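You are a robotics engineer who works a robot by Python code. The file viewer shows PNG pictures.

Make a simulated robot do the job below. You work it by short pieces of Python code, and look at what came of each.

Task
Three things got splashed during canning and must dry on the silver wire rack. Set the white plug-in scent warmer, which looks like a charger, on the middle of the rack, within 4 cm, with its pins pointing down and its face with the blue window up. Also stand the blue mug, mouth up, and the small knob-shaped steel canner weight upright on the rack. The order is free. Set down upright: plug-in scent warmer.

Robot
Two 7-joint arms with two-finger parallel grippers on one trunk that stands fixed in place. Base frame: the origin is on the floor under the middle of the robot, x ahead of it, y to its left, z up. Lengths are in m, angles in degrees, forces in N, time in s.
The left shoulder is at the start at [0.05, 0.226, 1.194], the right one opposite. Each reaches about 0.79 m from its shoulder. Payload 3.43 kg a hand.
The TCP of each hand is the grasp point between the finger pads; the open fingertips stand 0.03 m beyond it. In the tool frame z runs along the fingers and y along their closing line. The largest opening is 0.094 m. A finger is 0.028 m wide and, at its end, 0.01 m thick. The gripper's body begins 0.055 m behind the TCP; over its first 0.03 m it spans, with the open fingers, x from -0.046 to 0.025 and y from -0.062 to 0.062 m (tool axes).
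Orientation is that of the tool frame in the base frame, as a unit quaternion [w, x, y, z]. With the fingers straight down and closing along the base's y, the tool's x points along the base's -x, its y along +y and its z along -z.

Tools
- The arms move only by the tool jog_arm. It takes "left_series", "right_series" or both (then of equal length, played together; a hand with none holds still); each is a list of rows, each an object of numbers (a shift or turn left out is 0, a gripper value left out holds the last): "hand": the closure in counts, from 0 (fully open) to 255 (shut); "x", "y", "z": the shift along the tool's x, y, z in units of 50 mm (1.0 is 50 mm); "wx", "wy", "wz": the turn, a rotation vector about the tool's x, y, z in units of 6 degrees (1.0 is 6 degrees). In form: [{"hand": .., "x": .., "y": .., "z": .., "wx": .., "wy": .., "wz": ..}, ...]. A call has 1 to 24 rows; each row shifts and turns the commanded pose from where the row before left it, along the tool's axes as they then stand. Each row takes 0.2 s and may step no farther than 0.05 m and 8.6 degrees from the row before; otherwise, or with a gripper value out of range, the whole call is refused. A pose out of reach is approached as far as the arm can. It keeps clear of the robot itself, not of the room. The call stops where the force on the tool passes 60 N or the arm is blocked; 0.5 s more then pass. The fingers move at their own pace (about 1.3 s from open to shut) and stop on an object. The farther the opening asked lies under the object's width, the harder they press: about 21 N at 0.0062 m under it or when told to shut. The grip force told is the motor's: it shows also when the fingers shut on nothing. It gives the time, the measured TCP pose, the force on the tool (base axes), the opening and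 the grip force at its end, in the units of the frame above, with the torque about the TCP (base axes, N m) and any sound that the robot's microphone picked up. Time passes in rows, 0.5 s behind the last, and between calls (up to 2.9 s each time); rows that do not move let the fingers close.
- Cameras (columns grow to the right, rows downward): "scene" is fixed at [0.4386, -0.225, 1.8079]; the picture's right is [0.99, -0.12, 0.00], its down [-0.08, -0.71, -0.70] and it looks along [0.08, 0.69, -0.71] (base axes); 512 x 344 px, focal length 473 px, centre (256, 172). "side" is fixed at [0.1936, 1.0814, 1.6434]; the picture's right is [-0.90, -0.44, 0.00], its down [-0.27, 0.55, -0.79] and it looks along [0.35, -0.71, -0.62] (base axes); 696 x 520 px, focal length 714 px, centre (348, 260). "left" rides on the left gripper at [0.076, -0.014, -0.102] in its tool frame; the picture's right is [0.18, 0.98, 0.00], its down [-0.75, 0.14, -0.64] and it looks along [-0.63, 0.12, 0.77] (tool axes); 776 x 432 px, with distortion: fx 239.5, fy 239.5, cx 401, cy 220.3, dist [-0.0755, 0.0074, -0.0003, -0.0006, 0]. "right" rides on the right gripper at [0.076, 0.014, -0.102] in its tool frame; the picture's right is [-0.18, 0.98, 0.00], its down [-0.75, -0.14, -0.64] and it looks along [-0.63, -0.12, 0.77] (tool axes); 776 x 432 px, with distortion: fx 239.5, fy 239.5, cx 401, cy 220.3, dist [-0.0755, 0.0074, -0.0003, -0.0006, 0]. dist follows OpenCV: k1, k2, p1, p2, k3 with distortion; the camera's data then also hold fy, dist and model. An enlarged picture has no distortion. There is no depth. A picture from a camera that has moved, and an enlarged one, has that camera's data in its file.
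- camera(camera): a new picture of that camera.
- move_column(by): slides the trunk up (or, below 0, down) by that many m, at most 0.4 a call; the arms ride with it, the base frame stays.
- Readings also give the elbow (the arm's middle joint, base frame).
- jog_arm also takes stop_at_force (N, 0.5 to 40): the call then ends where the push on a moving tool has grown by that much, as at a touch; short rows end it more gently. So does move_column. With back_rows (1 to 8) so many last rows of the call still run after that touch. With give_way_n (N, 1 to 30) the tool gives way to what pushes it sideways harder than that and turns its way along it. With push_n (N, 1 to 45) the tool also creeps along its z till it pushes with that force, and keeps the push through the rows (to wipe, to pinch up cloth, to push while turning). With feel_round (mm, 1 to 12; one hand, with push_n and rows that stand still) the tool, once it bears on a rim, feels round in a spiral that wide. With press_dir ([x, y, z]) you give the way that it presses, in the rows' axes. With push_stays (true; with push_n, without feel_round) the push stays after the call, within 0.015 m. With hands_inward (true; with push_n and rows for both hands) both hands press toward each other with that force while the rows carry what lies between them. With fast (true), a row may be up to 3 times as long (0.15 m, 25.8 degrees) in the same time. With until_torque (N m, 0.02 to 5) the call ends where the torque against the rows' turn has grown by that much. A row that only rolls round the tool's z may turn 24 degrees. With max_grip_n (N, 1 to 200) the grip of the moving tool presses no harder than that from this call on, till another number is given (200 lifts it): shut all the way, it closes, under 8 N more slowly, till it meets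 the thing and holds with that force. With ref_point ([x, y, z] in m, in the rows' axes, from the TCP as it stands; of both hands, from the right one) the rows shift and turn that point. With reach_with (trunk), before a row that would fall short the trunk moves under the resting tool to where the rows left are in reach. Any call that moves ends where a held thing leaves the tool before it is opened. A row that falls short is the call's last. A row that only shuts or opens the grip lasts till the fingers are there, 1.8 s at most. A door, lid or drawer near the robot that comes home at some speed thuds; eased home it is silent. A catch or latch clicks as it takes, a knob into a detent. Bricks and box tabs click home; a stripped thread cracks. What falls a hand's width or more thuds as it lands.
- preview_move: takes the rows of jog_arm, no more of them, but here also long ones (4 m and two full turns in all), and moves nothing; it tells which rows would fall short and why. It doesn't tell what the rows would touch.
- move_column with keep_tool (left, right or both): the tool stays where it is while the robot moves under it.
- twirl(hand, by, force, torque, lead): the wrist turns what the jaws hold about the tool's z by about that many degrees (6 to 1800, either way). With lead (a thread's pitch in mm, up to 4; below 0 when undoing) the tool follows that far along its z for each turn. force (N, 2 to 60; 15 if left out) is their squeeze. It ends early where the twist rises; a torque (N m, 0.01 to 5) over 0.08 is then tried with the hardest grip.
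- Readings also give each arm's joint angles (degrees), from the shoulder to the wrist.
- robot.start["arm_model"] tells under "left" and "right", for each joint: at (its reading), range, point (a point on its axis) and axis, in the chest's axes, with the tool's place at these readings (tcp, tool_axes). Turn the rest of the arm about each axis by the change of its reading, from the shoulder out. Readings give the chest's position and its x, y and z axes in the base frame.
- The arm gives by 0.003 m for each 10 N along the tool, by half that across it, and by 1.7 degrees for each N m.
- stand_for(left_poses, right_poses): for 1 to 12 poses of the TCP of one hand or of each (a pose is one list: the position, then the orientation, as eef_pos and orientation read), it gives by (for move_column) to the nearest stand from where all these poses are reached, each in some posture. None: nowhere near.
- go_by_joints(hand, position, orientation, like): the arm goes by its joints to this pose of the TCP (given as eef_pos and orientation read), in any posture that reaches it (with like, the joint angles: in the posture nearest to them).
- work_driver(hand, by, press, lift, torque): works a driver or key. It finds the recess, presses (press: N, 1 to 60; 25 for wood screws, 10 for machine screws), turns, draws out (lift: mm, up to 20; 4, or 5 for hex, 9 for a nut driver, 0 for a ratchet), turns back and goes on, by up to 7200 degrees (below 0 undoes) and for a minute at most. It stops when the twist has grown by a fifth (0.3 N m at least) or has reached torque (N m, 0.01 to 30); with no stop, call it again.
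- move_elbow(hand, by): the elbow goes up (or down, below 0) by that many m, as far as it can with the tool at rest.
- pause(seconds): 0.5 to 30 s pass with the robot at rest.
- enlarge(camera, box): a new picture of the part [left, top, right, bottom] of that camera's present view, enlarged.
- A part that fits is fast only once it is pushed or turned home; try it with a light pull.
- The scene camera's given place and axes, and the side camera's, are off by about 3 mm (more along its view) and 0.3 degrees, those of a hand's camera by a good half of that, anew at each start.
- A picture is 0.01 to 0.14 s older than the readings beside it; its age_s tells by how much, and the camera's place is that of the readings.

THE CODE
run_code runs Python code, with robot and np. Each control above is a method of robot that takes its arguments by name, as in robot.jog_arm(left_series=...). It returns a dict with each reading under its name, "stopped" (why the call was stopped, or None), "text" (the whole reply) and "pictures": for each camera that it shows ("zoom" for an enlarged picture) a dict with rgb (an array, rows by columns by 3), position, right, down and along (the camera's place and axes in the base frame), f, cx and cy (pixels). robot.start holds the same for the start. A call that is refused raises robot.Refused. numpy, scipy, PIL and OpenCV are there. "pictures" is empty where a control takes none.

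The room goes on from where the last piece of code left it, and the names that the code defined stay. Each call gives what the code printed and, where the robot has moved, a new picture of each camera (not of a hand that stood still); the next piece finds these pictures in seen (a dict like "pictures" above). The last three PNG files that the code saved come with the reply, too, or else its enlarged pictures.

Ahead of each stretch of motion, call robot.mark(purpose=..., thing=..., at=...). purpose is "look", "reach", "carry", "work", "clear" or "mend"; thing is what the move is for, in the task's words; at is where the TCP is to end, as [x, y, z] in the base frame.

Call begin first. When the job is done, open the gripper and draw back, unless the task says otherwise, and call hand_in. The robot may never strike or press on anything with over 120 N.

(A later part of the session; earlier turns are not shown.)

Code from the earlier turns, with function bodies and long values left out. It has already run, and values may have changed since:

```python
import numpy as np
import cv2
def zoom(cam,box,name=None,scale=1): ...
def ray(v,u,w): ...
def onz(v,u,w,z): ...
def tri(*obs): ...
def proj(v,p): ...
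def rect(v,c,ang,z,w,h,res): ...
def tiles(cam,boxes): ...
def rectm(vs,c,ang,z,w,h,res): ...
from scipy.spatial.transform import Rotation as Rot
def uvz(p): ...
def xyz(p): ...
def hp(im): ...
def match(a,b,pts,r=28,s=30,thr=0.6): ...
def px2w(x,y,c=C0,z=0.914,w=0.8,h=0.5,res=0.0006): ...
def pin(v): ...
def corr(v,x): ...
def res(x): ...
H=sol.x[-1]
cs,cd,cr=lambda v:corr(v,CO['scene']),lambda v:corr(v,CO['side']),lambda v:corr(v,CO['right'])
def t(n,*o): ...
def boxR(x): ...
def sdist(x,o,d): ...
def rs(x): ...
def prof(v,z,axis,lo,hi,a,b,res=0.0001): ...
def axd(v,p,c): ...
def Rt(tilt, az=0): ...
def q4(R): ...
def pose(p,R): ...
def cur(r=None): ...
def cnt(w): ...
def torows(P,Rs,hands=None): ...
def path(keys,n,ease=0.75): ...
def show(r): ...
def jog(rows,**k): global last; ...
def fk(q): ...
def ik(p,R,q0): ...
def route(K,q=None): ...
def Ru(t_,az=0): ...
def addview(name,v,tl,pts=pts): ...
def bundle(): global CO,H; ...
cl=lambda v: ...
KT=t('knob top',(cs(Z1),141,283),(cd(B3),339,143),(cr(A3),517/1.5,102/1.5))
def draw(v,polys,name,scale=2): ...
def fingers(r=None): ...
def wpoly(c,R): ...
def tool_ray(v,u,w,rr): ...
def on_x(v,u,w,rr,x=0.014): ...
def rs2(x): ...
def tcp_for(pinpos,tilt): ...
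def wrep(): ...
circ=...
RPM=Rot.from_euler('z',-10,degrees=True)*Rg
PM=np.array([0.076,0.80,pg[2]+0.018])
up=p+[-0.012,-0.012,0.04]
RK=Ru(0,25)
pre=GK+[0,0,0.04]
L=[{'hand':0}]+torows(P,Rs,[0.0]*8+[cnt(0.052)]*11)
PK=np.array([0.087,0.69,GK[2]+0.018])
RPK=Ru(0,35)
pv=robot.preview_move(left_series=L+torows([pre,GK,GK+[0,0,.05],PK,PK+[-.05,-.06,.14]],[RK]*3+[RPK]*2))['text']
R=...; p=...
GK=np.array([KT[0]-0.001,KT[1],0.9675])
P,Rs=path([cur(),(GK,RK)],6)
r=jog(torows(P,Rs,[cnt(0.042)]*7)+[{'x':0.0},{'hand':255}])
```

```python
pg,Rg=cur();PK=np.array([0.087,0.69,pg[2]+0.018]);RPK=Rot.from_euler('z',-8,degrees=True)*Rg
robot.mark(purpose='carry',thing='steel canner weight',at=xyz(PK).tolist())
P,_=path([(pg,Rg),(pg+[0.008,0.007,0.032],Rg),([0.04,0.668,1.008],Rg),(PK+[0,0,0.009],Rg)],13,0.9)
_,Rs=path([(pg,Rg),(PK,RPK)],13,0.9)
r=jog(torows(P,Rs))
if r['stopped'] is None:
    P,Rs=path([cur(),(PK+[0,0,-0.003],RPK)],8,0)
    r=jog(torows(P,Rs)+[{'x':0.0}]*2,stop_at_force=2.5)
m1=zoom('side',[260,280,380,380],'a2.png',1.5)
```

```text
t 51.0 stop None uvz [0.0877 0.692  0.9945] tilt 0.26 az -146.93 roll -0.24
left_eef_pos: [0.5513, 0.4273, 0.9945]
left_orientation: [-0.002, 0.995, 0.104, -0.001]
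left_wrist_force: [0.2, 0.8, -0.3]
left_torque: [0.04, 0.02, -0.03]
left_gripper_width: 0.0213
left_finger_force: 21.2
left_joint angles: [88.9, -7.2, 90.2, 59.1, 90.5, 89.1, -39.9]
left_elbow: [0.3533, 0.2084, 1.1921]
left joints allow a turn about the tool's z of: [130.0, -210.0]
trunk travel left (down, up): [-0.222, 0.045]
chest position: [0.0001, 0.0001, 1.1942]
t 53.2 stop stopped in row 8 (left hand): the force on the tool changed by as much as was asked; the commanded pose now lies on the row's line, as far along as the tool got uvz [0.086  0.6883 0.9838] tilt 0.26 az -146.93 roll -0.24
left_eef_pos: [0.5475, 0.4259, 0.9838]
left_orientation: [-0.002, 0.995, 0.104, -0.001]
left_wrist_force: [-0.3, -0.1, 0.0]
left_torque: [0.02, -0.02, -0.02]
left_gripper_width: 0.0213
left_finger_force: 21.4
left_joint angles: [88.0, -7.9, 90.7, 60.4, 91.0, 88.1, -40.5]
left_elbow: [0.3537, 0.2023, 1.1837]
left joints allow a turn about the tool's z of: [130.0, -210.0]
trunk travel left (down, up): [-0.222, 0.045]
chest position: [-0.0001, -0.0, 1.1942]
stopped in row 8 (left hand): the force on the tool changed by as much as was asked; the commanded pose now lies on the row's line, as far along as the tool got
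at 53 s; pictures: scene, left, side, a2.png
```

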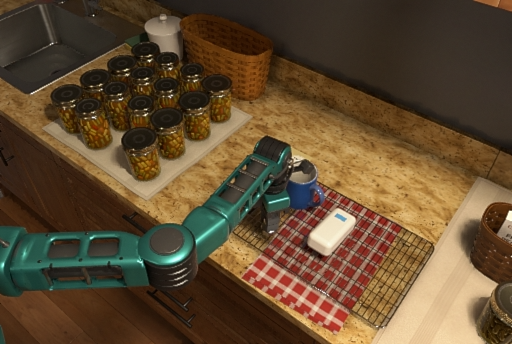

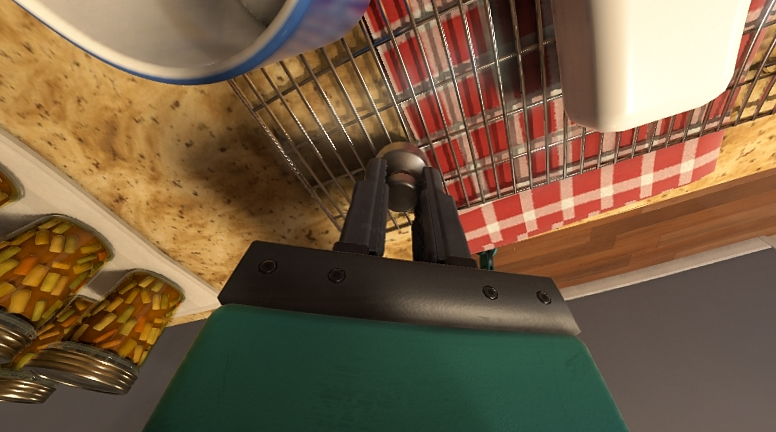

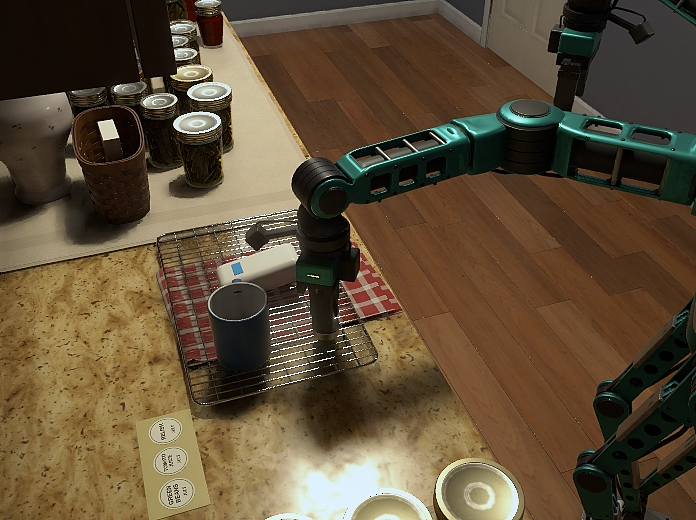

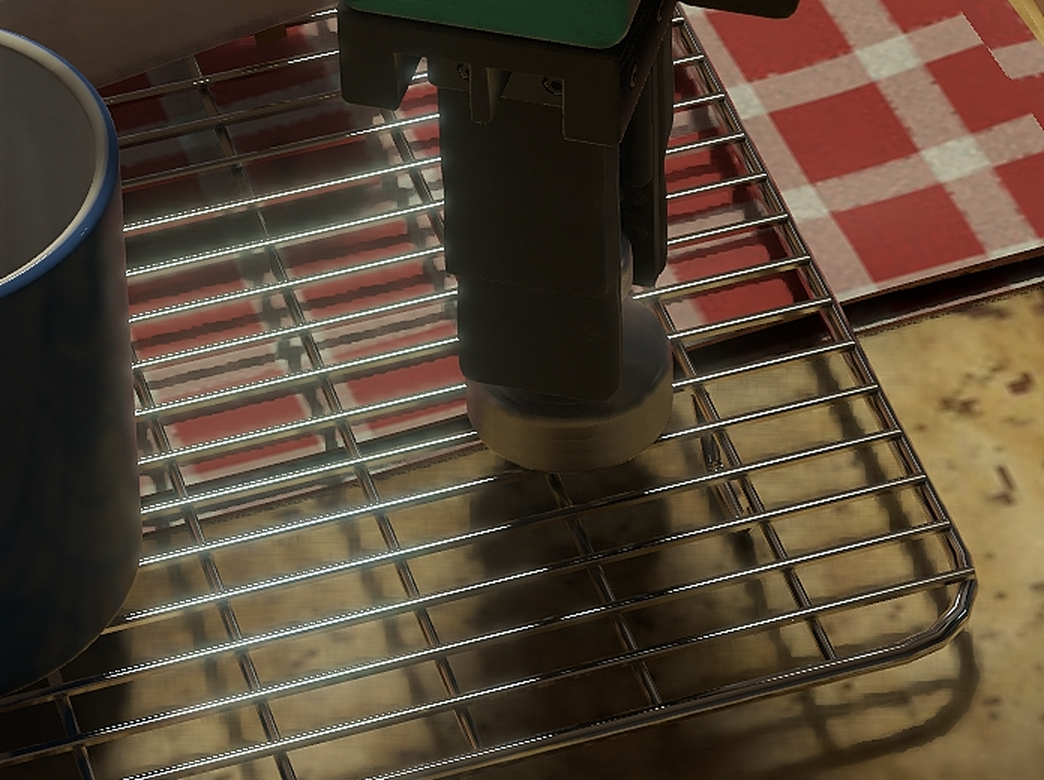

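```python
p,R=cur();end=np.array([-0.03,0.61,1.13])
P,Rs=path([(p,R),(p+[-0.002,-0.002,0.05],R),(end,R)],11,0.8)
L=[{'hand':cnt(0.05)}]+torows(P,Rs,[0.0]*12)
pv=robot.preview_move(left_series=L)['text'];print(pv)
if pv.startswith('every'):
    robot.mark(purpose='clear',thing='steel canner weight',at=xyz(end).tolist())
    r=jog(L)
E1=zoom('scene',[222,150,442,335],'a1.png',2);E2=zoom('side',[145,200,410,410],'a2.png',2)
def bluec(v,guess):
    q=proj(v,xyz(guess));im=v['rgb'].astype(int);m=((im[...,2]-im[...,0])>50)&(im[...,1]>100)
    n,lab,st,ce=cv2.connectedComponentsWithStats(m.astype(np.uint8));ok=[i for i in range(1,n) if st[i,4]>60];i=min(ok,key=lambda i:np.linalg.norm(ce[i]-q));return ce[i]+.5
gs=[0.212,0.786,0.981]
w=t('window',(cs(E1),*bluec(cs(E1),gs)),(cd(E2),*bluec(cd(E2),gs)))
c=w-Rot.from_euler('X',-9.7,degrees=True).apply([0,0.03,0.022]);print('warmer centre',c,'off middle',np.linalg.norm(c[:2]-[0.212,0.7605]))
```

```text
every row is in reach
t 56.5 stop None uvz [-0.0296  0.6103  1.1316] tilt 0.23 az -146.93 roll -0.23
left_eef_pos: [0.4106, 0.4525, 1.1316]
left_orientation: [-0.002, 0.995, 0.104, 0.0]
left_wrist_force: [0.3, -0.5, -0.1]
left_torque: [0.0, 0.0, -0.03]
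left_gripper_width: 0.0936
left_finger_force: 0.0
left_joint angles: [101.7, -13.9, 80.8, 91.9, 78.0, 101.2, -68.1]
left_elbow: [0.3433, 0.1721, 1.2587]
left joints allow a turn about the tool's z of: [140.0, -240.0]
trunk travel left (down, up): [-0.222, 0.045]
chest position: [0.0, -0.0, 1.1942]
window [0.7052 0.4057 0.9803] [0.2118 0.7855 0.9803] [0.0001, 0.0001]
warmer centre [0.2118 0.7522 0.9636] off middle 0.008285397061450539
at 56 s; pictures: scene, left, side, a1.png, a2.png
```

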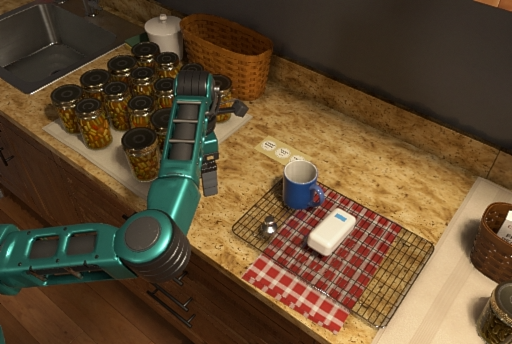

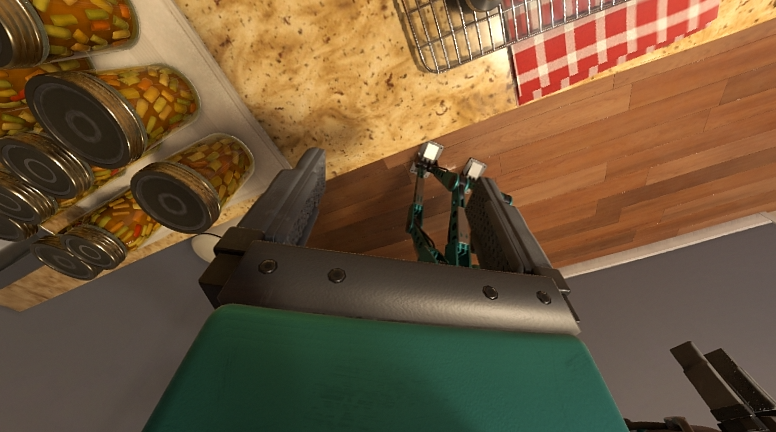

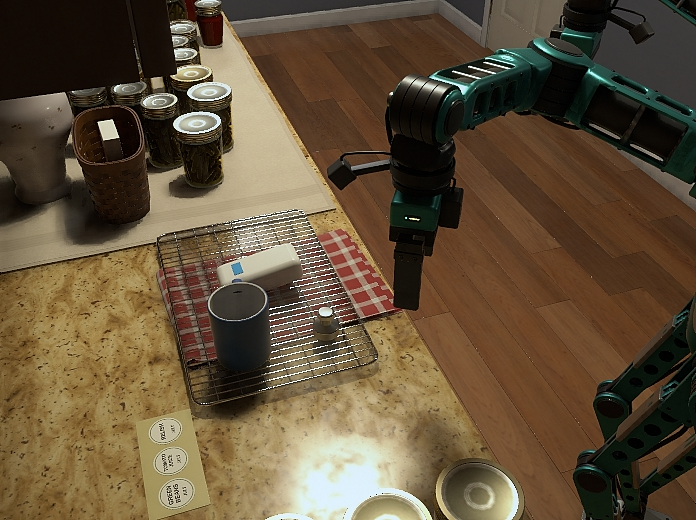

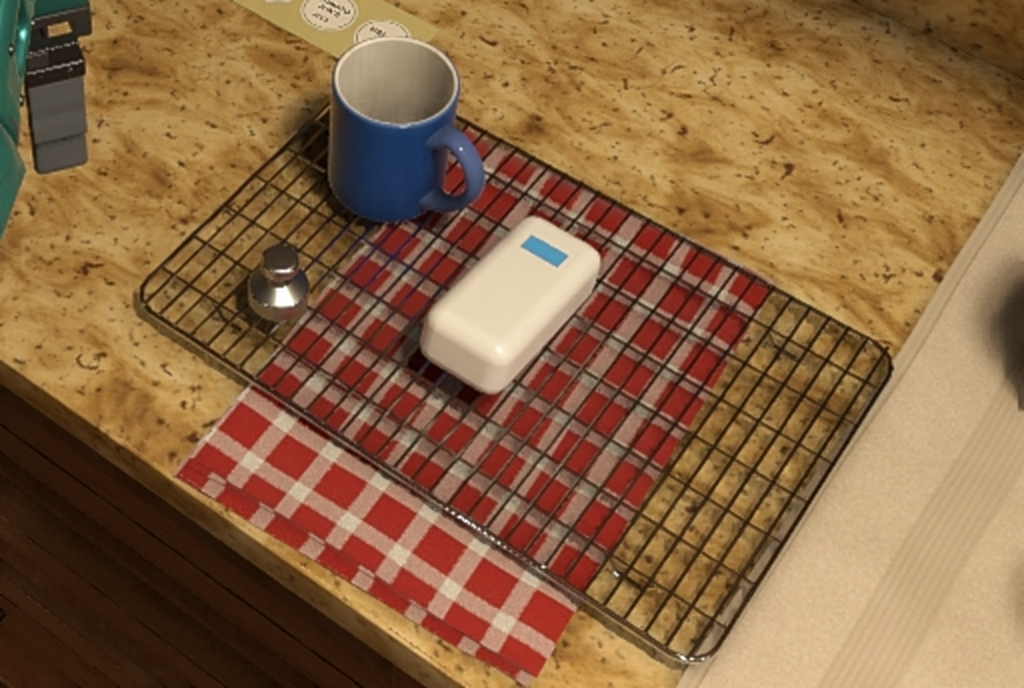

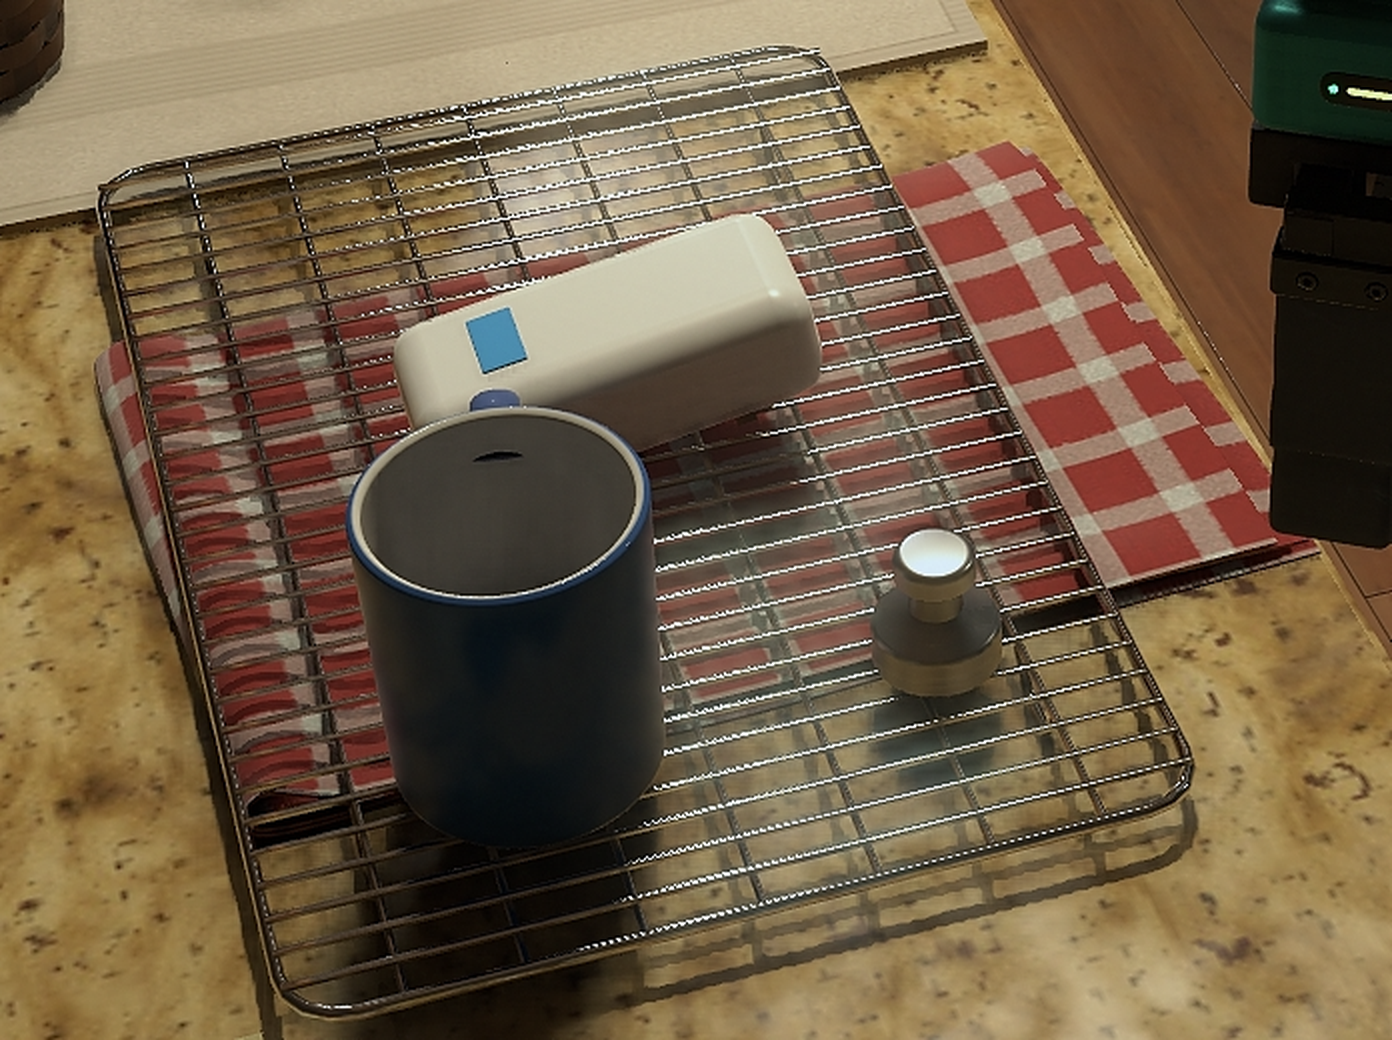

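Request:
hand_in()

```text
Handed in.
```

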